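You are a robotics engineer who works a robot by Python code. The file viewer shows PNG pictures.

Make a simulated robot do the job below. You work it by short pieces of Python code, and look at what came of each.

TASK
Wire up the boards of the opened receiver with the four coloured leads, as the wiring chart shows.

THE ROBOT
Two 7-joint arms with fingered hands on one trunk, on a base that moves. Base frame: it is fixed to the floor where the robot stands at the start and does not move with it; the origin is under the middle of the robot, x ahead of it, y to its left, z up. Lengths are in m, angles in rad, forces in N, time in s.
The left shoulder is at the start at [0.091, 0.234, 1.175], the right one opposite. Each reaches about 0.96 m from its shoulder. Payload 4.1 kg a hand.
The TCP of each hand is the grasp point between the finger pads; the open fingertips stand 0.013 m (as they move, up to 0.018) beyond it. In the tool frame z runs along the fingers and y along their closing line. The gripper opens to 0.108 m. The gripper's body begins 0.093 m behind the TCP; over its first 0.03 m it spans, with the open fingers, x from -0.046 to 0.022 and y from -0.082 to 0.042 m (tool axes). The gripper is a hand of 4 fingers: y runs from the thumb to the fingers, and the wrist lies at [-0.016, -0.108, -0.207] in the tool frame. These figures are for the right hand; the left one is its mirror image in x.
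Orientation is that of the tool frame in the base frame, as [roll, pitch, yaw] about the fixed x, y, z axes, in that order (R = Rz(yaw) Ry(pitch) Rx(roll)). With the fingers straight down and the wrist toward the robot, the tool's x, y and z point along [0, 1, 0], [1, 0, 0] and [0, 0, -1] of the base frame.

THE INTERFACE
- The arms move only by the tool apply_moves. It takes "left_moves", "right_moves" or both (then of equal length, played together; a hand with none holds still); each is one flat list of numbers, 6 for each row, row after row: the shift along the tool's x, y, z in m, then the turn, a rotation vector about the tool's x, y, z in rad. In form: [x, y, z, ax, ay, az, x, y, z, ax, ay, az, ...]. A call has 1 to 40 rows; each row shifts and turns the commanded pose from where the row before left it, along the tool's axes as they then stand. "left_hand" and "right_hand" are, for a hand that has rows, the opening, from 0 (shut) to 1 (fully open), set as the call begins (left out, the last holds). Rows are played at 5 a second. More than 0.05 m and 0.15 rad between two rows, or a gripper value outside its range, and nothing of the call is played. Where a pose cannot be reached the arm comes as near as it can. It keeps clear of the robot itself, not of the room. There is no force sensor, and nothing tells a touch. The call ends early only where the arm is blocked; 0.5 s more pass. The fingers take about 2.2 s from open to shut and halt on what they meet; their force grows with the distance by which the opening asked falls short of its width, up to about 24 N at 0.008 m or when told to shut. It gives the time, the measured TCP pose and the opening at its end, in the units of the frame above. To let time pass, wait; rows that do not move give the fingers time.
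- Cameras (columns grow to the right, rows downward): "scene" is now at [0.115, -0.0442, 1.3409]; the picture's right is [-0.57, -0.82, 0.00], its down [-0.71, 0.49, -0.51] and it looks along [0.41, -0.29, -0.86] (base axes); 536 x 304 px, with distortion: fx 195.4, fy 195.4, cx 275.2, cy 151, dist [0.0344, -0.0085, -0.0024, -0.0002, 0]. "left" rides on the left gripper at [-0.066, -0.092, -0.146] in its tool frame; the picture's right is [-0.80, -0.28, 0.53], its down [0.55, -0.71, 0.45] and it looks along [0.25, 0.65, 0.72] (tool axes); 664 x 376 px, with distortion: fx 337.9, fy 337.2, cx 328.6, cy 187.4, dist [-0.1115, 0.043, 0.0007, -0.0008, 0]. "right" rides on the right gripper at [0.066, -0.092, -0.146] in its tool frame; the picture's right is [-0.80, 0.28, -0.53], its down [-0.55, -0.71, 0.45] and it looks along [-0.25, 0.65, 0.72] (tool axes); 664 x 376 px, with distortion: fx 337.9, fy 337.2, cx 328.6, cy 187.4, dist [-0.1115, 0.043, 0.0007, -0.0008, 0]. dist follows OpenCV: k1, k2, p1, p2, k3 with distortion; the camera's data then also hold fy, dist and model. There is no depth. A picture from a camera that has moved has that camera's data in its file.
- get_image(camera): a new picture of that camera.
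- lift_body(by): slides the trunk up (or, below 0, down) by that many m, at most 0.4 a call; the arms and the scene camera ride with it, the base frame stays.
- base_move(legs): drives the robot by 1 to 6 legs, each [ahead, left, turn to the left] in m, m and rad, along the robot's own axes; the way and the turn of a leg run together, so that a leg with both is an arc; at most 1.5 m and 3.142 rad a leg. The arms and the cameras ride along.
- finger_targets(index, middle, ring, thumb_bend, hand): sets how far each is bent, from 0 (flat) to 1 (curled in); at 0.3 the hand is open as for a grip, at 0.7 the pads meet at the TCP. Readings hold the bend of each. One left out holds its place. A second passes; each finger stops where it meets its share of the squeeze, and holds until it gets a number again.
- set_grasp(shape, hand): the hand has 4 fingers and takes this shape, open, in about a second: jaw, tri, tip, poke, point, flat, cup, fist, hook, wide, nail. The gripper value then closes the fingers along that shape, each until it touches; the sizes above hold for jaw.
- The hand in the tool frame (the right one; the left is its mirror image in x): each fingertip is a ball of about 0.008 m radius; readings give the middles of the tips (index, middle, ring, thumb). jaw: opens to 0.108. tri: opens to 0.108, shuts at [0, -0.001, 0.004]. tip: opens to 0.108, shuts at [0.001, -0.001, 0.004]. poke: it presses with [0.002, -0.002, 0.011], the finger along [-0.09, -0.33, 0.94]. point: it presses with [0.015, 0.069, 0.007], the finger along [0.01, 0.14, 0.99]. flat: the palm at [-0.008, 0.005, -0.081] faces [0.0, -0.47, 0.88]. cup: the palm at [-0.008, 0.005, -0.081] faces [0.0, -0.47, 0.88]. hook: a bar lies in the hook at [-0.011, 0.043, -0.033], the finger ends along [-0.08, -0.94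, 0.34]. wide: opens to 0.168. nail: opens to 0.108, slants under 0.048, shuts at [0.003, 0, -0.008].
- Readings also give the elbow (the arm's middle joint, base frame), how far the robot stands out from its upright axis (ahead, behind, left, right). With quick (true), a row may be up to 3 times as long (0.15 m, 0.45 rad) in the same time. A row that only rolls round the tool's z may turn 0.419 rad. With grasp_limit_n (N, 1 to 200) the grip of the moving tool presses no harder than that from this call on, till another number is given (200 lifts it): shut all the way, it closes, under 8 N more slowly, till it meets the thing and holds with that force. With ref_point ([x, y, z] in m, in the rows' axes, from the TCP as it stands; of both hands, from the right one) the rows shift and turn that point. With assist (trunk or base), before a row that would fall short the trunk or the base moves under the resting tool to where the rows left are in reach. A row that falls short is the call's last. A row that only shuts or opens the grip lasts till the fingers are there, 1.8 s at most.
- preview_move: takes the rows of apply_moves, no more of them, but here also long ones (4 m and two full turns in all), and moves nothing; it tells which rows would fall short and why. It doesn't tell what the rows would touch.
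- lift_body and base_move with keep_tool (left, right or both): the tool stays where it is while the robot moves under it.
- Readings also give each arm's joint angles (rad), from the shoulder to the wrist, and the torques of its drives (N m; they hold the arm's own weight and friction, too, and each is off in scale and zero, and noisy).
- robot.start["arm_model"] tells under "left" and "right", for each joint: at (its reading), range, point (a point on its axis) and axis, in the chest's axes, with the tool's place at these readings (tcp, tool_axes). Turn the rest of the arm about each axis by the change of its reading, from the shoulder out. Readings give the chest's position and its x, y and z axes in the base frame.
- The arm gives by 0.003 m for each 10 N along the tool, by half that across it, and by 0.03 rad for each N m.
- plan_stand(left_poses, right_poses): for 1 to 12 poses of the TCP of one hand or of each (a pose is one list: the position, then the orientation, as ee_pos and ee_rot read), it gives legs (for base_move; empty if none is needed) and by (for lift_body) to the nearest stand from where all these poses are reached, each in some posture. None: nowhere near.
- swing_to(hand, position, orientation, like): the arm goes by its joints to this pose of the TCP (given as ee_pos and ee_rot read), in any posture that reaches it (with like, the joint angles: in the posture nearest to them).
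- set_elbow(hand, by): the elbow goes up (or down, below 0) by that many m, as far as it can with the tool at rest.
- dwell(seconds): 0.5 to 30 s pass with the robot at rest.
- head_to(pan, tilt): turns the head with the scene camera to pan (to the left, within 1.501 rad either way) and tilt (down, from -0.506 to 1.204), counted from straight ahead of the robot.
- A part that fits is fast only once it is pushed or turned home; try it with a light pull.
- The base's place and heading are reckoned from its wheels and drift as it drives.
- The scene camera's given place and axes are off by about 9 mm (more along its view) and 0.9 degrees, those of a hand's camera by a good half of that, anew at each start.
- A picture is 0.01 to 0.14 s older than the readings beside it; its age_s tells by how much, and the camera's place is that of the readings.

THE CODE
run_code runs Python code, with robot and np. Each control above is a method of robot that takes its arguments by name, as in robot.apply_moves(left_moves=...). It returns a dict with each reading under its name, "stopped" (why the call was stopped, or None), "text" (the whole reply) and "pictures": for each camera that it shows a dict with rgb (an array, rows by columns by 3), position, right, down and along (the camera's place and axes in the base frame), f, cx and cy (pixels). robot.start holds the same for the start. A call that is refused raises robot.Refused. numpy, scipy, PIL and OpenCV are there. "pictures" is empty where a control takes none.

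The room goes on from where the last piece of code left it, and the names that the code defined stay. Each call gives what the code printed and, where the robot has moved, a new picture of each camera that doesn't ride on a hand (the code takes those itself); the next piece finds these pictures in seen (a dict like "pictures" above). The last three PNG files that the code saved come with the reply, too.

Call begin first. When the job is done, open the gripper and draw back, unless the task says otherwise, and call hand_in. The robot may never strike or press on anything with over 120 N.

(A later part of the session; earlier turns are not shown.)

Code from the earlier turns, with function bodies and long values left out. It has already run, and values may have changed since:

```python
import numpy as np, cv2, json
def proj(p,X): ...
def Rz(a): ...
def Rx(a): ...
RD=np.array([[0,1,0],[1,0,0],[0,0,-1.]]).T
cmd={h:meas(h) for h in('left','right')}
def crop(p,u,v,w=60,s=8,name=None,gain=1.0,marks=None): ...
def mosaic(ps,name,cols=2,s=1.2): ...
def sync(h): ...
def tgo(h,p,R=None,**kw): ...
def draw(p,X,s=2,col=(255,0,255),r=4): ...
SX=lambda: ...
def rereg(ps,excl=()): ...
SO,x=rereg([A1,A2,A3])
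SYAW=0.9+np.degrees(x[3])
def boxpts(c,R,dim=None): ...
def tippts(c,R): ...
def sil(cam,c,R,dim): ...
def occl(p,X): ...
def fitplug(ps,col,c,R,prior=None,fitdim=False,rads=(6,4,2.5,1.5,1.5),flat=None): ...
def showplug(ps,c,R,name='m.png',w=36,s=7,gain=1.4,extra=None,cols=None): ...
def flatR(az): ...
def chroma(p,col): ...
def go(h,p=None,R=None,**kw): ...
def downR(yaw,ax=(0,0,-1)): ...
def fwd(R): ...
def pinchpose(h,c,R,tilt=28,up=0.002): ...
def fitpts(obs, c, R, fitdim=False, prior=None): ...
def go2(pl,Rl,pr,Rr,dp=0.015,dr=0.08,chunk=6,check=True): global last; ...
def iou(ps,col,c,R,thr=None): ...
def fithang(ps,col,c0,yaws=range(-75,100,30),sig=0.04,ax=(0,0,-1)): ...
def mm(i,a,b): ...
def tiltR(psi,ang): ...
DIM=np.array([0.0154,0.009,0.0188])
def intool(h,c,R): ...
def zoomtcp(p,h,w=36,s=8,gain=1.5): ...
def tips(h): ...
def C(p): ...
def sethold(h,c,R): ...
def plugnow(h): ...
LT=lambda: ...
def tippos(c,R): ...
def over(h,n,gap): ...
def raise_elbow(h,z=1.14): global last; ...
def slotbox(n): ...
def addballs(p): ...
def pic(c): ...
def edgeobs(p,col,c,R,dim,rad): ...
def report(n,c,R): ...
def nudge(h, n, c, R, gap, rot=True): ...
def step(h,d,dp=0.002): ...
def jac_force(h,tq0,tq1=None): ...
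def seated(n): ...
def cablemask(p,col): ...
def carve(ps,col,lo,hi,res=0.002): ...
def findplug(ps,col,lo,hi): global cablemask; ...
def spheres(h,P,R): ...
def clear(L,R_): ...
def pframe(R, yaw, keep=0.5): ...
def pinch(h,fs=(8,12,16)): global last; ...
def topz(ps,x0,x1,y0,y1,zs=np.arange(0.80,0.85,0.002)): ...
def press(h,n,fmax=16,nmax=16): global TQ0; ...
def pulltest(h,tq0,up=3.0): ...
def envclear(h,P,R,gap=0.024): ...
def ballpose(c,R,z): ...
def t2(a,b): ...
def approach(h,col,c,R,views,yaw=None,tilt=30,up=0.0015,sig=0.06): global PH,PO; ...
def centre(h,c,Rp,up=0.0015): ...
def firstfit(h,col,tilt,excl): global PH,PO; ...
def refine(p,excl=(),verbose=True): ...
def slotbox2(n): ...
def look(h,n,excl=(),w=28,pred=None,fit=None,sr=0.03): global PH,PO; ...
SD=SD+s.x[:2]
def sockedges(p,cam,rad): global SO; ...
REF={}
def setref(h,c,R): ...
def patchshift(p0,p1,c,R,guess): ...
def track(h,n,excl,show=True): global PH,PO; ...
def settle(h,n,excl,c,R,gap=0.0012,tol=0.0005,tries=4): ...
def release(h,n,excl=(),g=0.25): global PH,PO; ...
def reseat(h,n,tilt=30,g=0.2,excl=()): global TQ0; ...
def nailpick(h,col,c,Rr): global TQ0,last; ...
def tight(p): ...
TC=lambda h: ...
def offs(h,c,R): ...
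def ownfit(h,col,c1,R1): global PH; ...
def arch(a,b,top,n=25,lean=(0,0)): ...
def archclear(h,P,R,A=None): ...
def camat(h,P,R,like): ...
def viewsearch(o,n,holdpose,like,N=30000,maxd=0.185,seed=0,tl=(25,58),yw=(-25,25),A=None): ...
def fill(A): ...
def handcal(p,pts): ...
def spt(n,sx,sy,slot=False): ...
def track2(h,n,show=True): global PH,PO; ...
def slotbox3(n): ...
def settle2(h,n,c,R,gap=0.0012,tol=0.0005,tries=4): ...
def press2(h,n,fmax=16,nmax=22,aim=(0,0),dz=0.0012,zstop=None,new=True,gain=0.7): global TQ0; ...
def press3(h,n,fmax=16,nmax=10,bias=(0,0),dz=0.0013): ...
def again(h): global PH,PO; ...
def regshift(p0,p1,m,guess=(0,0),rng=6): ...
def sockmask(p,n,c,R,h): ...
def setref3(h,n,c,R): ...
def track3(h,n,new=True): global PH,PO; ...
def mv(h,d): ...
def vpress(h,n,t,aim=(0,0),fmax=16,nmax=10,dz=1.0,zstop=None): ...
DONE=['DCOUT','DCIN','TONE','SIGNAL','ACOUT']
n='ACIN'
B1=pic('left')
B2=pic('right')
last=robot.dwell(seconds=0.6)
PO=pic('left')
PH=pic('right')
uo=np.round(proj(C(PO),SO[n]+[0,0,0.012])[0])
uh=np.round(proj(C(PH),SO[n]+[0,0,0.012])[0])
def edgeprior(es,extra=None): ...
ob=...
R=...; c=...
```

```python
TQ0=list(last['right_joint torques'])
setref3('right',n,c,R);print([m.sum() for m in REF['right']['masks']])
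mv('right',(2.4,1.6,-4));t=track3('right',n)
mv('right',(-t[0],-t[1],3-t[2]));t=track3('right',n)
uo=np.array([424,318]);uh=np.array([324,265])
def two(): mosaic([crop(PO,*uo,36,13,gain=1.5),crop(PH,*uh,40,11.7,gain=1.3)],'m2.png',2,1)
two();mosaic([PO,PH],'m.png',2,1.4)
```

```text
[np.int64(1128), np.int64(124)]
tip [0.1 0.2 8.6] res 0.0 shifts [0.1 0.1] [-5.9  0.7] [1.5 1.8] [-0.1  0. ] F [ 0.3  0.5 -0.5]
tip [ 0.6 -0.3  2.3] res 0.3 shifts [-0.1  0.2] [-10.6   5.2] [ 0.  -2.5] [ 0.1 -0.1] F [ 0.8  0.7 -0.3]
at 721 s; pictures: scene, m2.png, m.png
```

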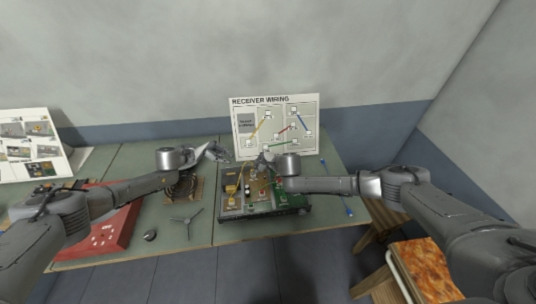

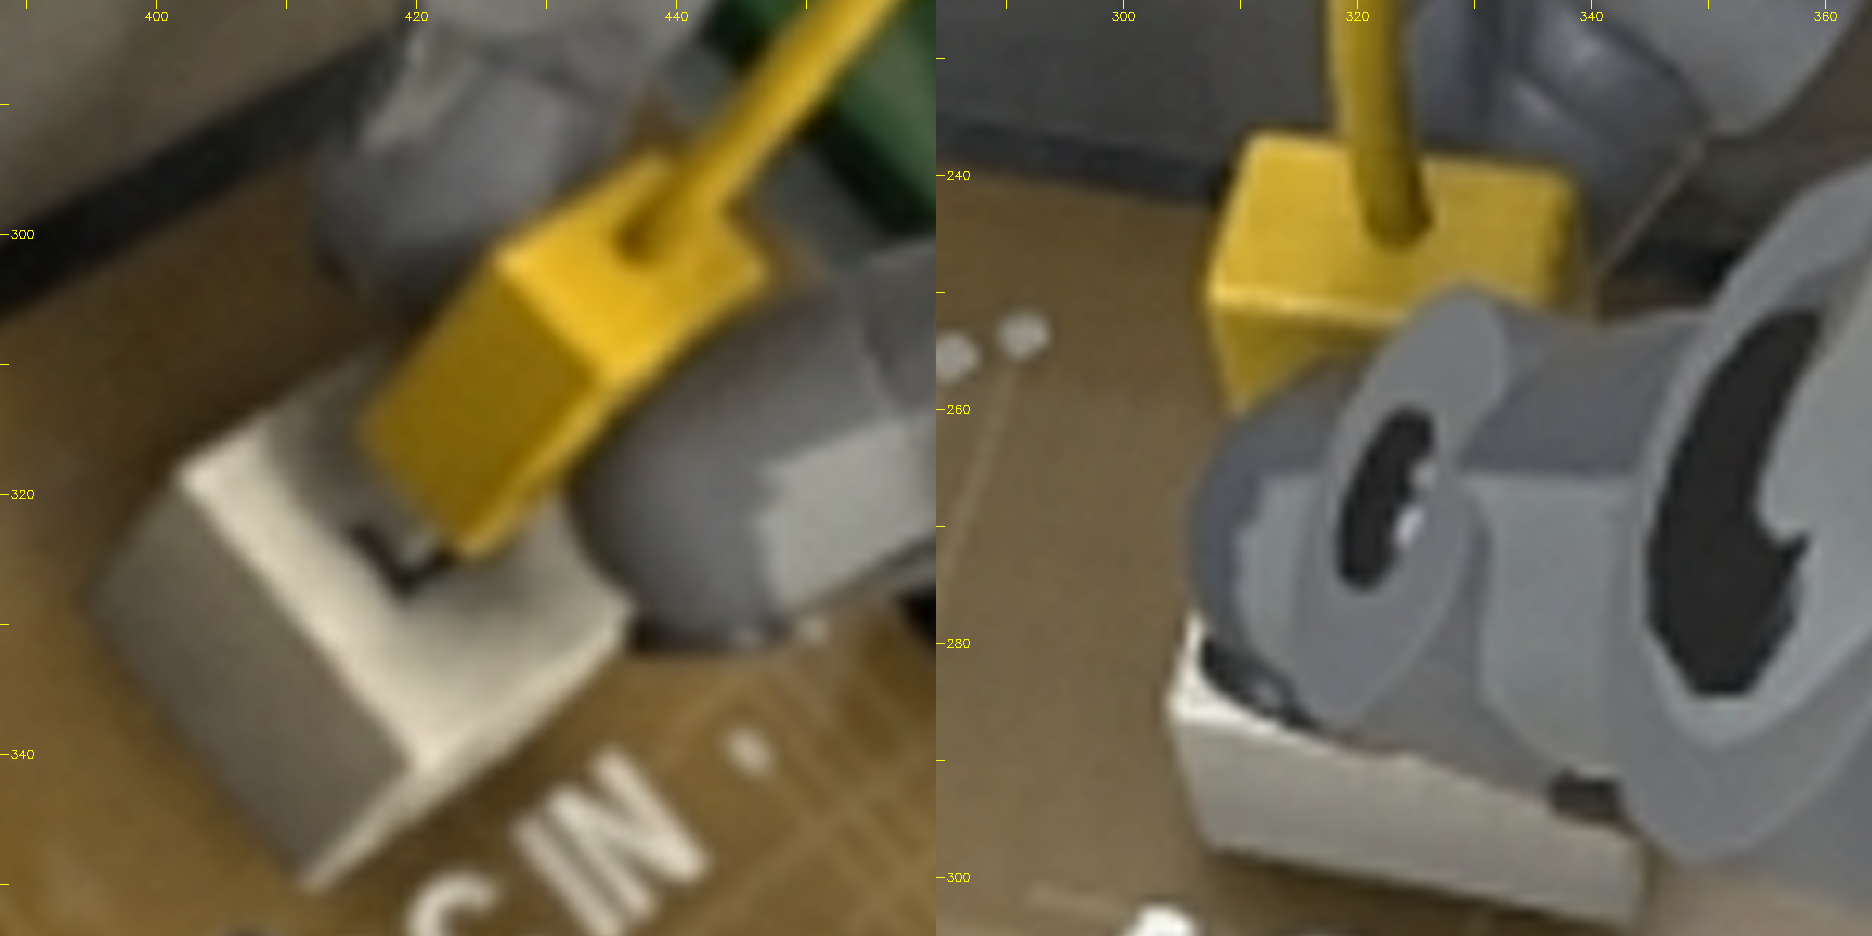

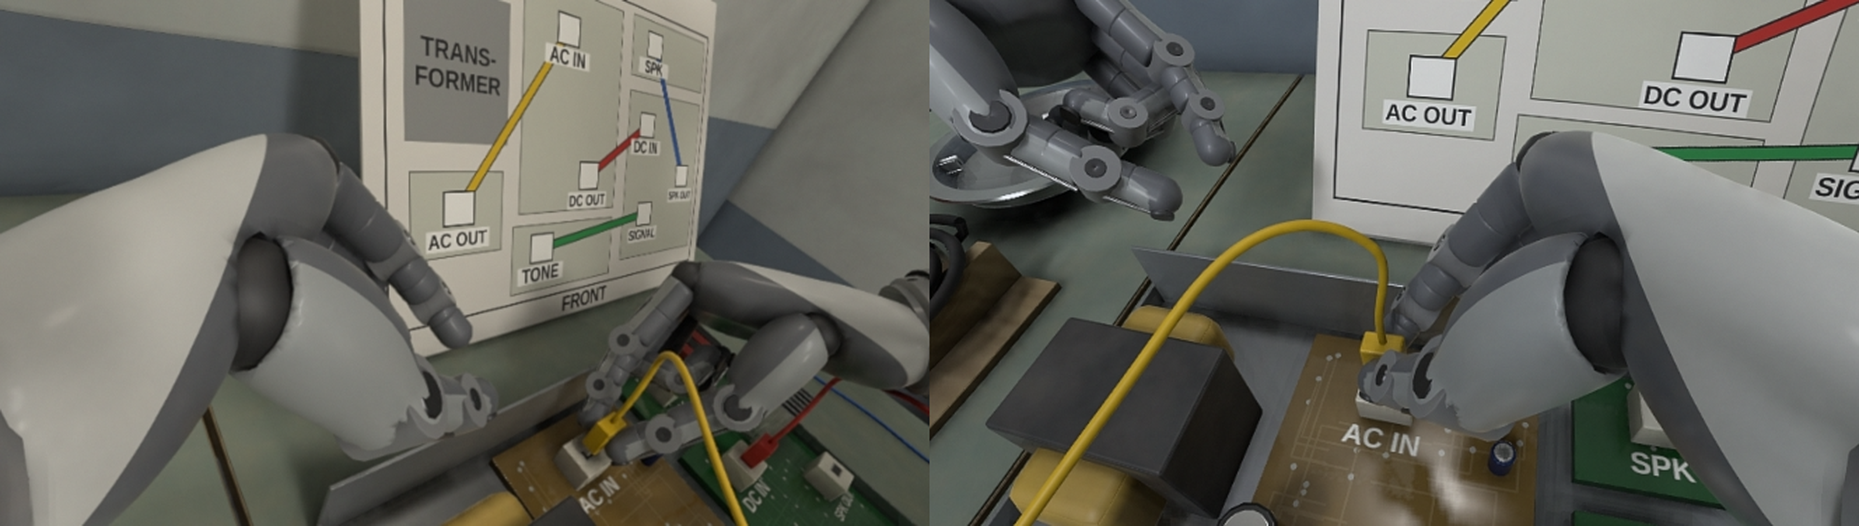

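```python
go('right',grip=0.0,grasp_limit_n=15,quiet=True);tips('right');t=track3('right',n)
TQ0=list(last['right_joint torques'])
mv('right',(-t[0],-t[1],-0.8));t=track3('right',n)
t=vpress('right',n,t,aim=(0,0),fmax=6.5,nmax=8,dz=0.9)
two()
```

```text
right tips [0.0046 0.0106 0.0057] [ 0.0014 -0.0105  0.0036] dist 0.0214 gap 0.0025
tip [-0.5  0.1  3.5] res 1.1 shifts [-0.2  0.4] [-8.8  6.7] [-0.5 -1.6] [-1.6  0.8] F [-0.3 -0.2  0.3]
tip [ 0.8 -0.4  2.2] res 0.8 shifts [-0.3  0.2] [-10.8   5.6] [-0.2 -0.9] [0.4 0.9] F [-2.5 -2.   2.1]
tip [ 0.8 -0.3  1.5] res 0.4 shifts [-0.4  0.3] [-11.5   5.7] [-0.3 -1.9] [0.1 0.7] F [0.1 0.2 0.7]
tip [ 0.3 -0.8  0.6] res 0.3 shifts [-0.3  0.3] [-11.2   6.7] [-0.9 -3.8] [0.1 0.6] F [ 0.1 -1.   3.5]
tip [ 0.  -0.7  0.6] res 0.2 shifts [-0.2  0.3] [-11.1   6.9] [-0.6 -4.3] [0.  0.5] F [ 1.1 -1.5  3.5]
tip [0.3 0.  0.4] res 0.2 shifts [-0.5  0.2] [-12.2   7.1] [ 0.2 -4.1] [-0.1  0.3] F [-0.6 -2.1  5.4]
tip [0.5 0.7 0.8] res 0.5 shifts [-0.7  0.3] [-12.8   7.3] [ 1.1 -2.9] [-0.2  0.3] F [-1.2 -2.2  5.9]
tip [0.5 0.7 0.9] res 0.7 shifts [-0.7  0.2] [-12.8   7.3] [ 1.  -2.8] [-0.2  0.3] F [ 0.4 -0.4  6.5]
tip [0.3 0.  0.2] res 0.5 shifts [-1.   0.2] [-12.8   7.4] [ 0.1 -4. ] [-0.1  0.2] F [2.3 2.4 5.2]
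tip [ 0.7 -0.9 -1. ] res 0.6 shifts [-1.2  0.3] [-13.6   7.7] [-1.  -4.9] [ 0.6 -0.2] F [1.7 1.  5.6]
at 729 s; pictures: scene, m2.png
```

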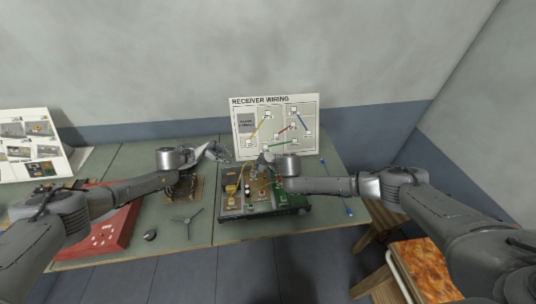

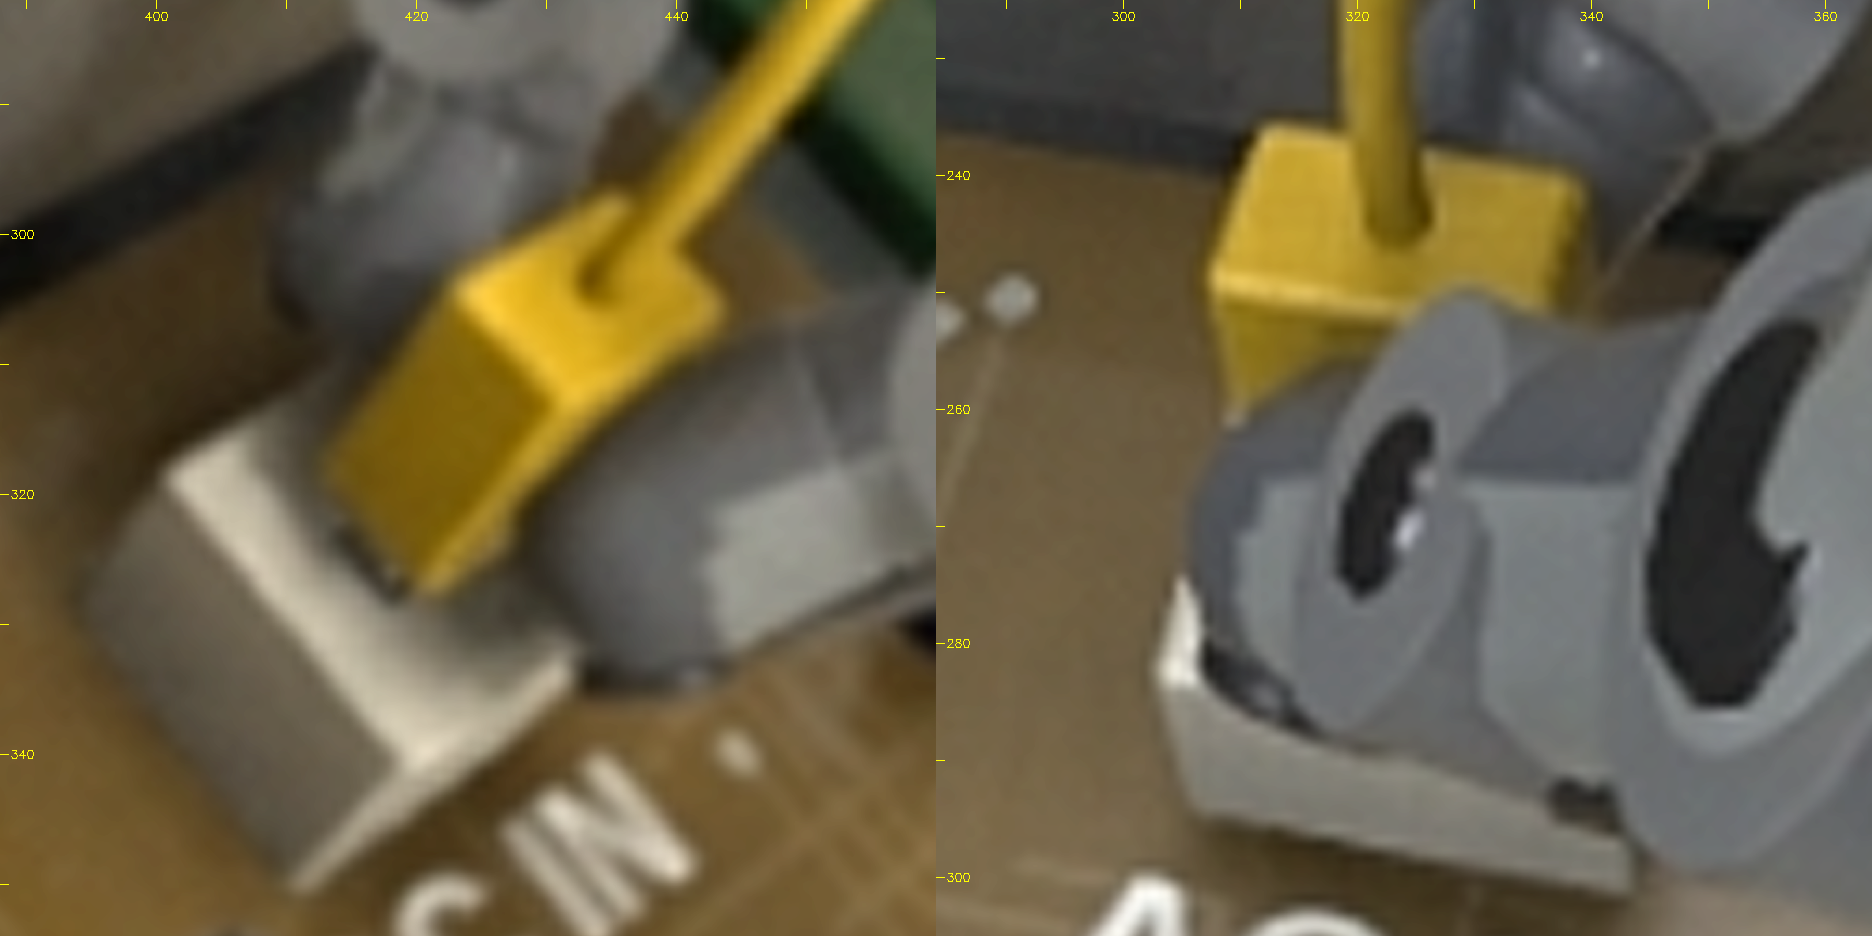

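```python
pr_=REF['right']['ps'][1]
for hh in (0.010,0.011,0.012,0.013,0.014):print(hh,proj(C(pr_),[spt(n,1,-1)-[0,0,hh],spt(n,-1,-1)-[0,0,hh]]).ravel()-[306.9,300,342.8,306.1])
SH=0.012
handcal(PO,[(spt(n,1,1),400.1,318.9),(spt(n,1,-1),419.2,341.2),(spt(n,1,1,1),413.4,323.2),(spt(n,1,-1,1),418.4,328.4)])
handcal(PH,[(spt(n,1,-1),302.9,283.1),(spt(n,1,-1)-[0,0,SH],305.9,294.9),(spt(n,-1,-1)-[0,0,SH],343.5,301.3)])
ob=[(PO,(1,1,-1),422.8,304.5),(PO,(1,-1,-1),431.5,313.7),(PO,(-1,-1,-1),444,305.8),(PO,(-1,1,-1),435.5,296.5),(PO,(1,1,1),412.6,318.8),(PO,(1,-1,1),420.5,328.3),(PH,(1,1,-1),311.9,235.4),(PH,(1,-1,-1),307.2,249.4),(PH,(-1,1,-1),339.5,240.1)]
c,R=fitpts(ob,*plugnow('right'),prior=edgeprior([(PH,(1,-1),307.3,250),(PH,(1,-1),309.1,259.6)]))
report(n,c,R);print(((tippts(c,R)-SO[n])*1000)[1::2],offs('right',c,R));tips('right')
showplug([PO,PH],c,R,w=40,s=8,extra=[slotbox(n),slotbox3(n)])
```

```text
0.01 [-0.8033 -4.3283  0.3478 -2.8897]
0.011 [-0.6283 -3.6468  0.3884 -2.2233]
0.012 [-0.4545 -2.9703  0.4287 -1.5619]
0.013 [-0.282  -2.2988  0.4686 -0.9055]
0.014 [-0.1107 -1.6322  0.5083 -0.2541]
before [ 0.7 -0.5  0.6  0.8 -0.1 -0.1 -0.2  0.7]
after [ 0.5 -0.7  0.3  0.5 -0.3 -0.3 -0.5  0.4] [ 1.8 -0.5  1.1  0.5  1.6  5.6]
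before [-1.7 -3.3 -2.2 -5.6 -0.7 -4.2]
after [-0.1  1.1 -0.7 -1.4  0.8  0.1] [-0.1  1.1 -0.1  3.3  1.2  2.7]
res [-0.  -0.7  0.1 -0.4 -0.1 -0.5 -0.3 -0.1 -0.1 -0.1  0.2 -0.3  0.1  0.9
 -0.1  0.2  0.2  0.6] 
c [ 0.4511 -0.1464  0.8232] axis [-0.0675 -0.0329 -0.9972] width [-0.0038  0.9995 -0.0328] dim [0.0154 0.009  0.0188]
tip-slot mm [-0.3  0.  -2. ] rot deg [-1.9  3.9 -0.7]
[[-2.5677 -4.9645 -1.6847]
 [ 1.922  -4.9573 -1.9888]
 [-2.6058  5.0301 -2.0123]
 [ 1.8839  5.0372 -2.3164]] [ 0.0125 -1.8707  1.2719]
right tips [0.0008 0.0111 0.0037] [ 0.0015 -0.0086  0.0048] dist 0.0197 gap 0.0025
at 729 s; pictures: m.png
```

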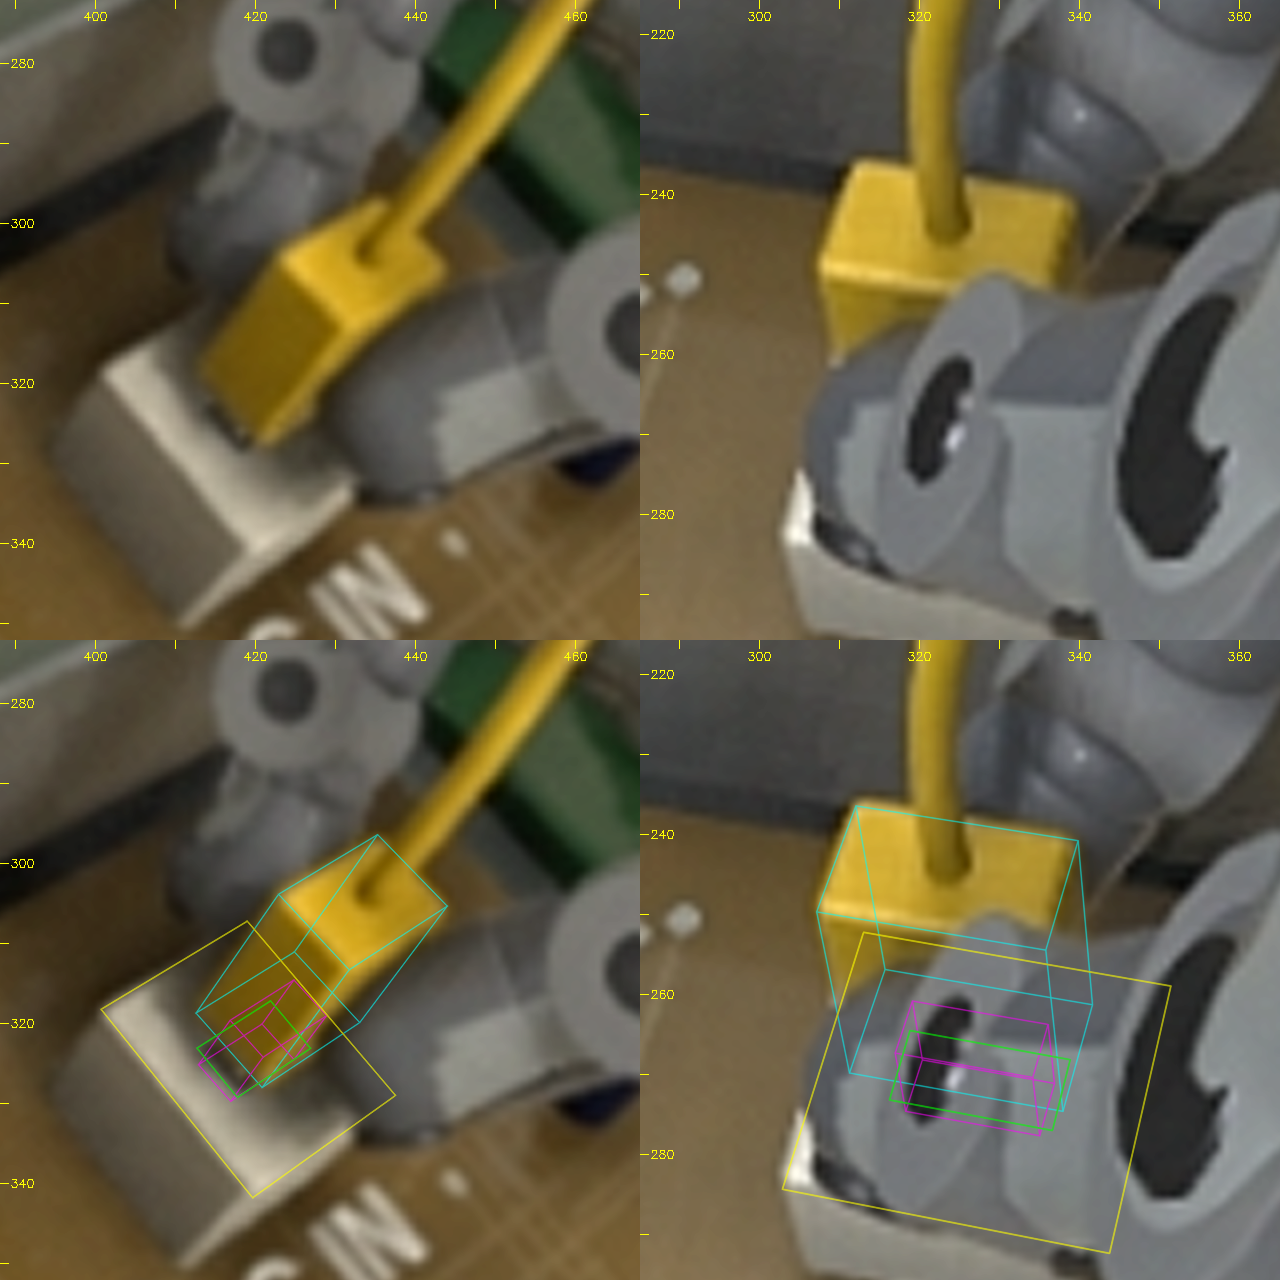

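```python
SH=0.0155
handcal(PH,[(spt(n,1,-1),302.9,283.1),(spt(n,1,-1)-[0,0,SH],305.9,294.9),(spt(n,-1,-1)-[0,0,SH],343.5,301.3)])
c,R=fitpts(ob,c,R,prior=edgeprior([(PH,(1,-1),307.3,250),(PH,(1,-1),309.1,259.6)]));report(n,c,R);print((c-SO[n])*1000)
def sockmask(p,n,c,R,h):
    cam=C(p);X=np.array([SO[n]+downR(SYAW)@[sx*(SD[0]/2+0.003),sy*(SD[1]/2+0.003),z] for sx in(-1,1) for sy in(-1,1) for z in(-0.001,0.017)])
    m=np.zeros(p['rgb'].shape[:2],'uint8');cv2.fillConvexPoly(m,cv2.convexHull(np.round(proj(cam,X)).astype('int32')),1)
    k=np.zeros_like(m);cv2.fillConvexPoly(k,cv2.convexHull(np.round(proj(cam,np.vstack([boxpts(c,R),tippts(c,R),boxpts(c-[0,0,0.006],R)]))).astype('int32')),1)
    P,Rh=p['hands'][h];tp=P+p['tips'][h][[0,3]]@Rh.T
    for t in tp:
        for q,rr in((t,0.0095),(t-Rh[:,2]*0.01+(t-tp.mean(0))*0.6,0.011),(t-Rh[:,2]*0.02+(t-tp.mean(0))*1.4,0.011)):
            u,v=proj(cam,q)[0];cv2.circle(k,(int(u),int(v)),int(338*rr/np.linalg.norm(q-cam['position'])),1,-1)
    k=cv2.dilate(k,np.ones((5,5),'uint8'));return (m>0)&(k==0)
setref3('right',n,c,R)
m=np.zeros_like(REF['right']['masks'][1]);m[288:305,296:322]=True;m[296:308,322:336]=True;REF['right']['masks'][1]=m
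aim=((tippos(c,R)-c)*1000)[:2];print('aim',aim)
t=(tippos(c,R)-SO[n])*1000
mv('right',(-0.6,0,0));t=track3('right',n)
t=vpress('right',n,t,aim=aim,fmax=12.5,nmax=7,dz=1.0);tips('right')
two()
```

```text
before [-0.1  1.1 -0.   1.2  0.9  2.6]
after [-0.3 -0.4 -0.2 -0.4  0.4  0.8] [ 0.   1.3 -1.8  1.7  2.5  5. ]
res [ 0.2 -0.3  0.2 -0.  -0.1  0.  -0.2  0.3 -0.2  0.1  0.1 -0.1 -0.   0.4
 -0.2 -0.4 -0.1  0.1] 
c [ 0.4509 -0.1466  0.8228] axis [-0.0585 -0.0273 -0.9979] width [-0.0019  0.9996 -0.0273] dim [0.0154 0.009  0.0188]
tip-slot mm [-0.3  0.  -2.4] rot deg [-1.6  3.3 -0.7]
[ 0.6443  0.4636 14.5049]
aim [-0.9887 -0.4616]
tip [-0.4  0.1 -2.5] res 0.0 shifts [0.1 0. ] [-0.1  0.1] [ 0.1 -0.1] [-0.1  0. ] F [0.8 0.3 6.2]
tip [-0.6  0.6 -2.7] res 0.1 shifts [0.  0.2] [-0.5  0.9] [ 1.  -0.9] [-0.2 -0.3] F [ 1.1 -1.3  8.2]
tip [-0.6  0.2 -2.9] res 0.0 shifts [0.1 0. ] [-0.2  0.8] [ 0.3 -1.3] [ 0.  -0.4] F [ 2.2 -0.2  7.9]
tip [-0.5 -0.4 -3.6] res 0.1 shifts [-0.1 -0. ] [-0.4  1. ] [-0.2 -1.9] [ 0.5 -0.6] F [ 2.1 -0.2  9.9]
tip [-1.1 -0.7 -5.5] res 0.0 shifts [0.3 0.1] [-0.5  2.9] [-0.9 -4.8] [ 0.4 -0.9] F [3.9 1.  7.5]
tip [-1.1 -1.  -6.5] res 0.1 shifts [ 0.2 -0.1] [-1.1  3.3] [-1.3 -5.7] [ 0.6 -0.9] F [4.1 1.3 8. ]
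tip [-1.3 -0.7 -6.3] res 0.1 shifts [-0.2  0.1] [-1.3  3.7] [-0.6 -5.5] [ 0.7 -0.7] F [ 5.5  0.6 10. ]
tip [-1.2 -0.8 -6.3] res 0.1 shifts [-0.1  0.1] [-1.2  3.7] [-0.9 -5.6] [ 0.6 -0.7] F [ 4.8  0.1 10.3]
right tips [0.0005 0.0106 0.0037] [ 0.001  -0.0096  0.0028] dist 0.0202 gap 0.0034
at 734 s; pictures: scene, m2.png
```

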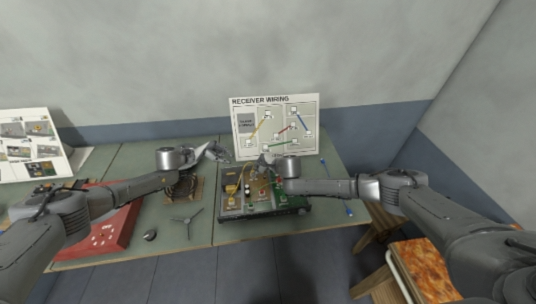

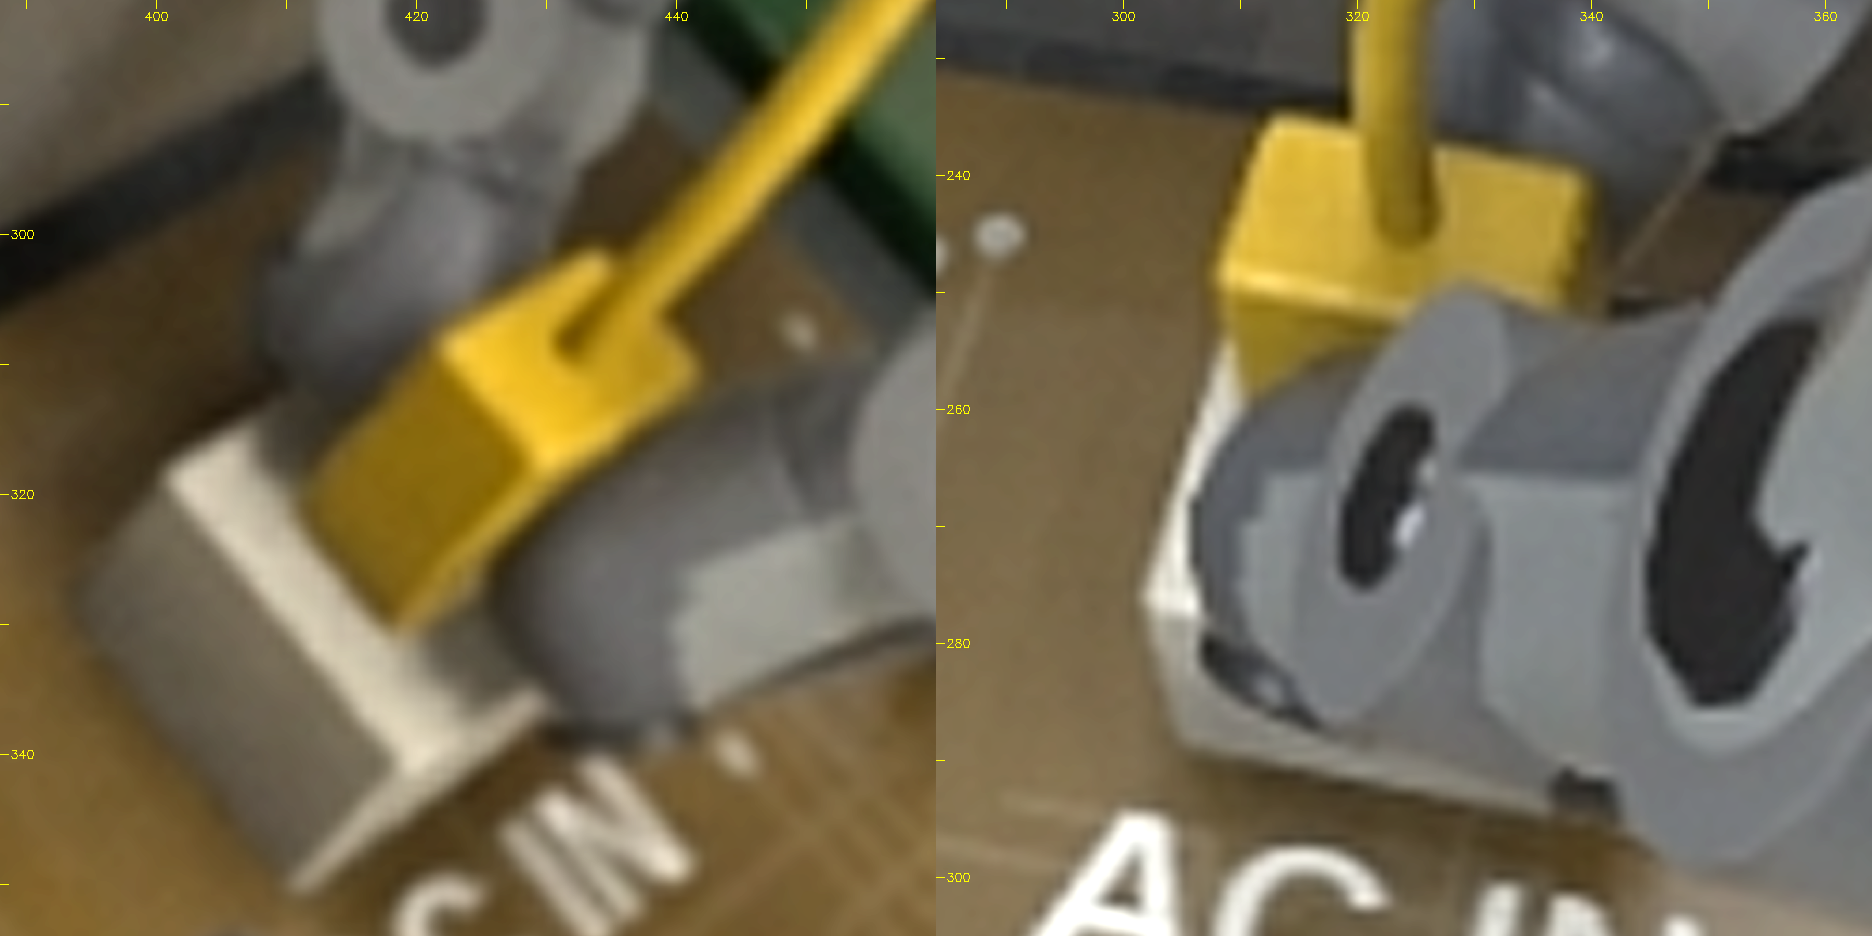

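```python
for k in range(8):
    F=jac_force('right',TQ0);mv('right',(0.5 if F[0]>2 else 0,0,-1.1));t=track3('right',n)
    if jac_force('right',TQ0)[2]>17.5:break
tips('right');Pd=(PO,PH)
for d in (3,3,2,1.5,1.5,1.5,1,1):
    mv('right',(0,0,d));t=track3('right',n)
    if jac_force('right',TQ0)[2]<-3.5:break
two()
```

```text
tip [-1.3 -0.9 -6.5] res 0.1 shifts [-0.2  0. ] [-1.3  3.7] [-1.2 -5.9] [ 0.5 -0.7] F [ 4.8 -1.  12.5]
tip [-1.3 -0.9 -6.4] res 0.1 shifts [-0.8 -0.2] [-1.8  3.5] [-1.5 -5.5] [ 0.2 -0.4] F [ 3.6  0.2 15.6]
tip [-1.3 -0.8 -6.4] res 0.2 shifts [-1.1 -0.1] [-2.2  3.5] [-1.1 -4.9] [0.4 0.1] F [ 4.5  0.6 17.7]
right tips [0.0003 0.0097 0.0038] [ 0.0014 -0.0106  0.0037] dist 0.0203 gap 0.0027
tip [-1.4 -1.2 -6.7] res 0.0 shifts [-0.5  0.2] [-1.5  3.9] [-2.5 -5.8] [-0.4 -0.2] F [-1.  -2.1 11.3]
tip [-1.4 -1.2 -6.7] res 0.0 shifts [-0.3  0.1] [-1.3  3.8] [-2.5 -5.7] [-0.4 -0.1] F [ 0.3 -0.   5.8]
tip [-1.4 -1.2 -6.7] res 0.1 shifts [0.2 0.4] [-0.7  4.1] [-2.4 -5.5] [-0.4 -0. ] F [ 0.1 -2.5  2.6]
tip [-1.4 -1.2 -6.7] res 0.0 shifts [0.3 0.6] [-0.7  4.4] [-2.2 -5.9] [-0.3 -0.2] F [-1.8 -6.1  2.3]
tip [-1.5 -0.8 -6.5] res 0.0 shifts [0.8 0.6] [-0.3  4.4] [-1.8 -5.3] [-0.6  0. ] F [-2.3 -3.8 -2.7]
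tip [-1.6 -0.4 -6. ] res 0.0 shifts [1.  0.8] [0.1 4.6] [-1.5 -4.7] [-1.   0.4] F [-0.9 -0.5 -7.6]
at 740 s; pictures: scene, m2.png
```

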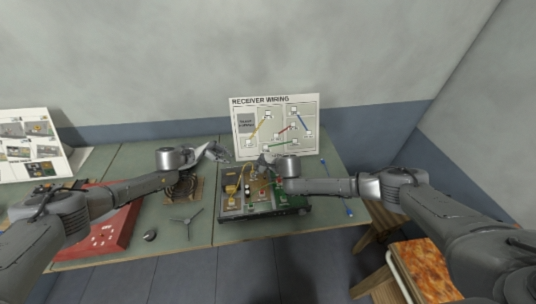

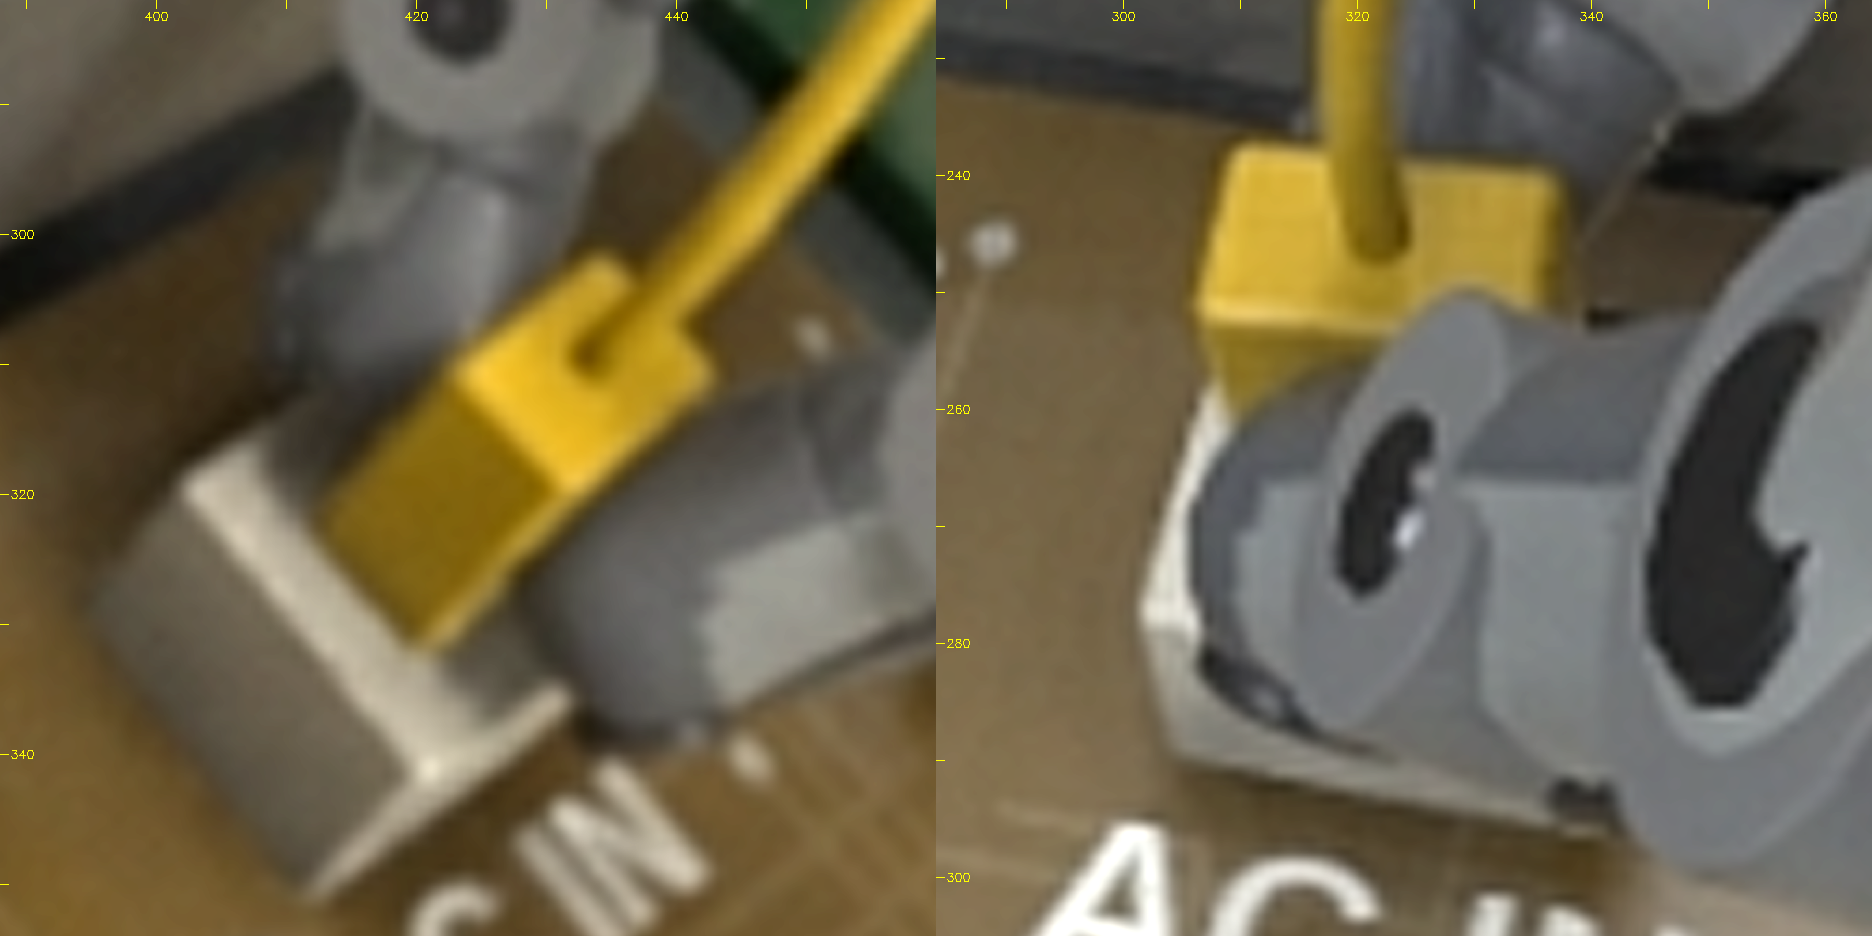

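```python
mv('right',(0,0,-6));mv('right',(0,0,-4));t=track3('right',n);mv('right',(0,0,-1.5));t=track3('right',n)
mv('right',(0,0,7.5));t=track3('right',n)
go('right',grip=0.2,quiet=True);go('right',grip=0.2,quiet=True);tips('right')
sync('right');go('right',cmd['right'][0]+[0,-0.008,0.024],dp=0.006,quiet=True)
go('right',cmd['right'][0]+[0,-0.01,0.05],dp=0.01,quiet=True)
go('right',cmd['right'][0]+[0,-0.03,0.08],dp=0.015)
last=robot.dwell(seconds=0.5)
DONE=['DCOUT','DCIN','TONE','SIGNAL','ACOUT','ACIN']
again('right');refine(PO,DONE);refine(PH,DONE)
showplug([PO,PH],*seated('ACIN'),w=32,s=7,name='m2.png');mosaic([PO,PH],'m.png',2,1.4)
```

```text
tip [-1.8 -0.2 -6. ] res 0.0 shifts [-0.9  0.1] [-1.9  4.2] [-0.9 -6.1] [-0.7 -0.8] F [ 0.4 -3.9 12. ]
tip [-1.4 -0.9 -6.8] res 0.1 shifts [-1.   0.1] [-2.2  4.1] [-1.6 -6.4] [ 0. -1.] F [ 0.5 -3.7 13.7]
tip [-1.4 -0.8 -6.6] res 0.1 shifts [0.5 0.5] [-0.6  4.5] [-1.7 -5.4] [-0.3 -0. ] F [-2.3 -2.9  0.1]
right tips [0.0002 0.0188 0.005 ] [-0.0011 -0.0188  0.0031] dist 0.0377 gap 0.0205
right t=750.8 p [ 0.4493 -0.1987  0.9727] err(mm) [ 0.4  0.3 -2.1] rot err [0.001 0.001 0.003] gap 0.0205 stopped None
left ['SPK', 'SPKOUT'] [0.7 0. ] edges {'ACIN': 18, 'DCIN': 6, 'SPK': 12, 'SPKOUT': 21} med 0.29 dx [ 1.6 -0.2  1.3  0.3 -0.8  4.3]
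right ['SPK'] [4.2] edges {'ACIN': 17, 'SPK': 21} med 0.22 dx [ 0.3 -0.2  1.8  1.5  0.7 -0.3]
at 751 s; pictures: scene, m2.png, m.png
```

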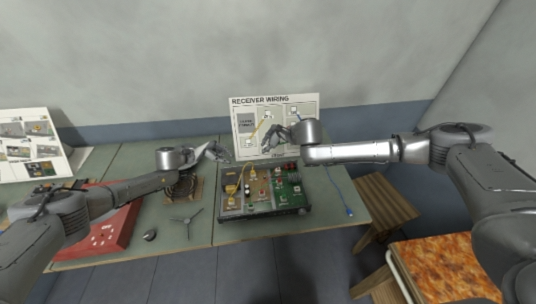

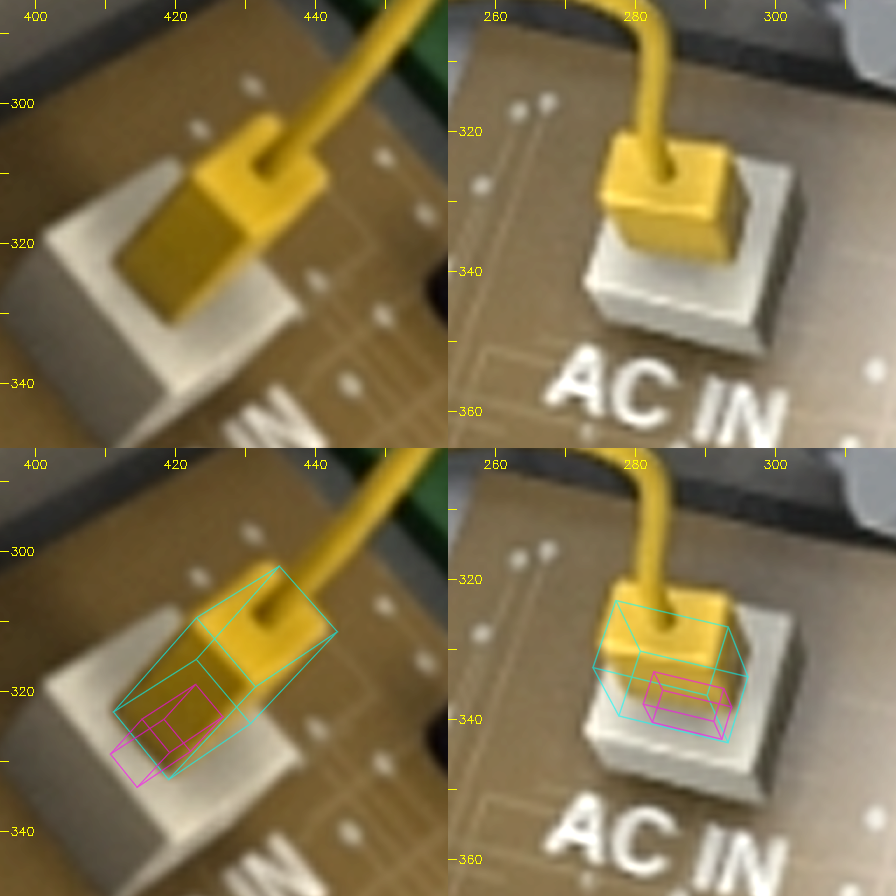

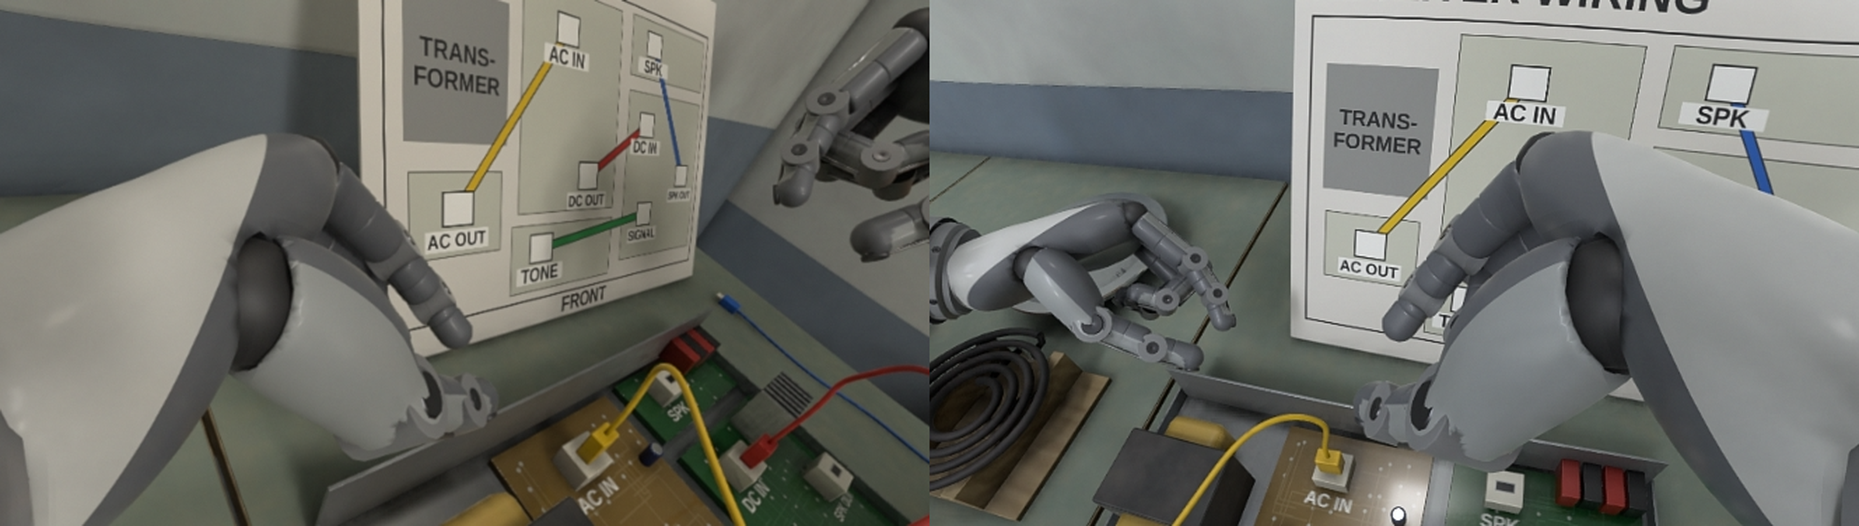

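```python
handcal(PO,[(spt(n,1,1),401,319.1),(spt(n,1,-1),420,341.7),(spt(n,-1,-1),438.6,329.9),(spt(n,-1,1),420.3,307.4)])
handcal(PH,[(spt(n,1,-1),272.6,341.6),(spt(n,-1,-1),297.1,346.7),(spt(n,-1,1),303.1,324.6)])
c,R=fitpts([(PO,(1,1,-1),422.1,309.9),(PO,(1,-1,-1),431,318.9),(PO,(-1,-1,-1),442.4,310.7),(PO,(-1,1,-1),433.6,301),(PO,(1,1,1),411,322.7),(PO,(1,-1,1),419.6,332),(PH,(1,1,-1),277.1,320.1),(PH,(1,-1,-1),274.7,329.4),(PH,(-1,-1,-1),291.4,331.7),(PH,(-1,1,-1),293.6,322.3),(PH,(-1,-1,1),293.9,339.4),(PH,(1,-1,1),278.1,337)],*seated(n));report(n,c,R);report(n,*seated(n))
sync('left');tgo('left',np.array([0.48,0.0,0.98]),Rz(-10)@Rx(-45)@RD,dp=0.015,quiet=True)
tgo('left',np.array([0.40,-0.05,1.06]),Rx(-28)@RD,dp=0.02,dr=0.08)
tgo('right',np.array([0.38,-0.36,1.02]),Rx(20)@RD,dp=0.02,dr=0.08)
last=robot.dwell(seconds=0.5)
B1=pic('left');B2=pic('right');mosaic([B1,B2],'m.png',2,1.4)
```

```text
before [ 0.6 -0.1  0.6  0.9 -0.2 -0.1 -0.4  0.6]
after [ 0.5 -0.4  0.4  0.6 -0.3 -0.4 -0.5  0.2] [ 2.   0.1  1.3 -0.1 -2.   3.6]
before [-1.2  3.8 -1.6  4.8 -0.9  4.1]
after [ 0.1 -0.4 -0.4  0.5  0.2  0. ] [-0.2  1.4  0.9 -4.1 -0.1  1.2]
res [ 0.3 -0.   0.3  0.5  0.1 -0.   0.2  0.6  0.1  1.  -0.1  1.   0.5 -1.1
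 -0.  -0.9 -0.3 -0.1  0.1 -0.4  0.3 -0.4  0.4 -1. ] 
c [ 0.4501 -0.1466  0.8181] axis [-0.0234 -0.0144 -0.9996] width [-0.0594  0.9982 -0.013 ] dim [0.0154 0.009  0.0188]
tip-slot mm [-0.6  0.1 -7.1] rot deg [-0.8  1.4  2.6]
tip-slot mm [ 0.   0.  -7.1] rot deg [0. 0. 0.]
left t=756.2 p [ 0.4    -0.0497  1.0599] err(mm) [ 0.   0.3 -0.1] rot err [-0.006 -0.001 -0.001] gap 0.0146 stopped None
right t=759.7 p [ 0.3771 -0.3592  1.0185] err(mm) [-2.9  0.8 -1.5] rot err [ 0.003 -0.002 -0.005] gap 0.0205 stopped None
at 760 s; pictures: scene, m.png
```

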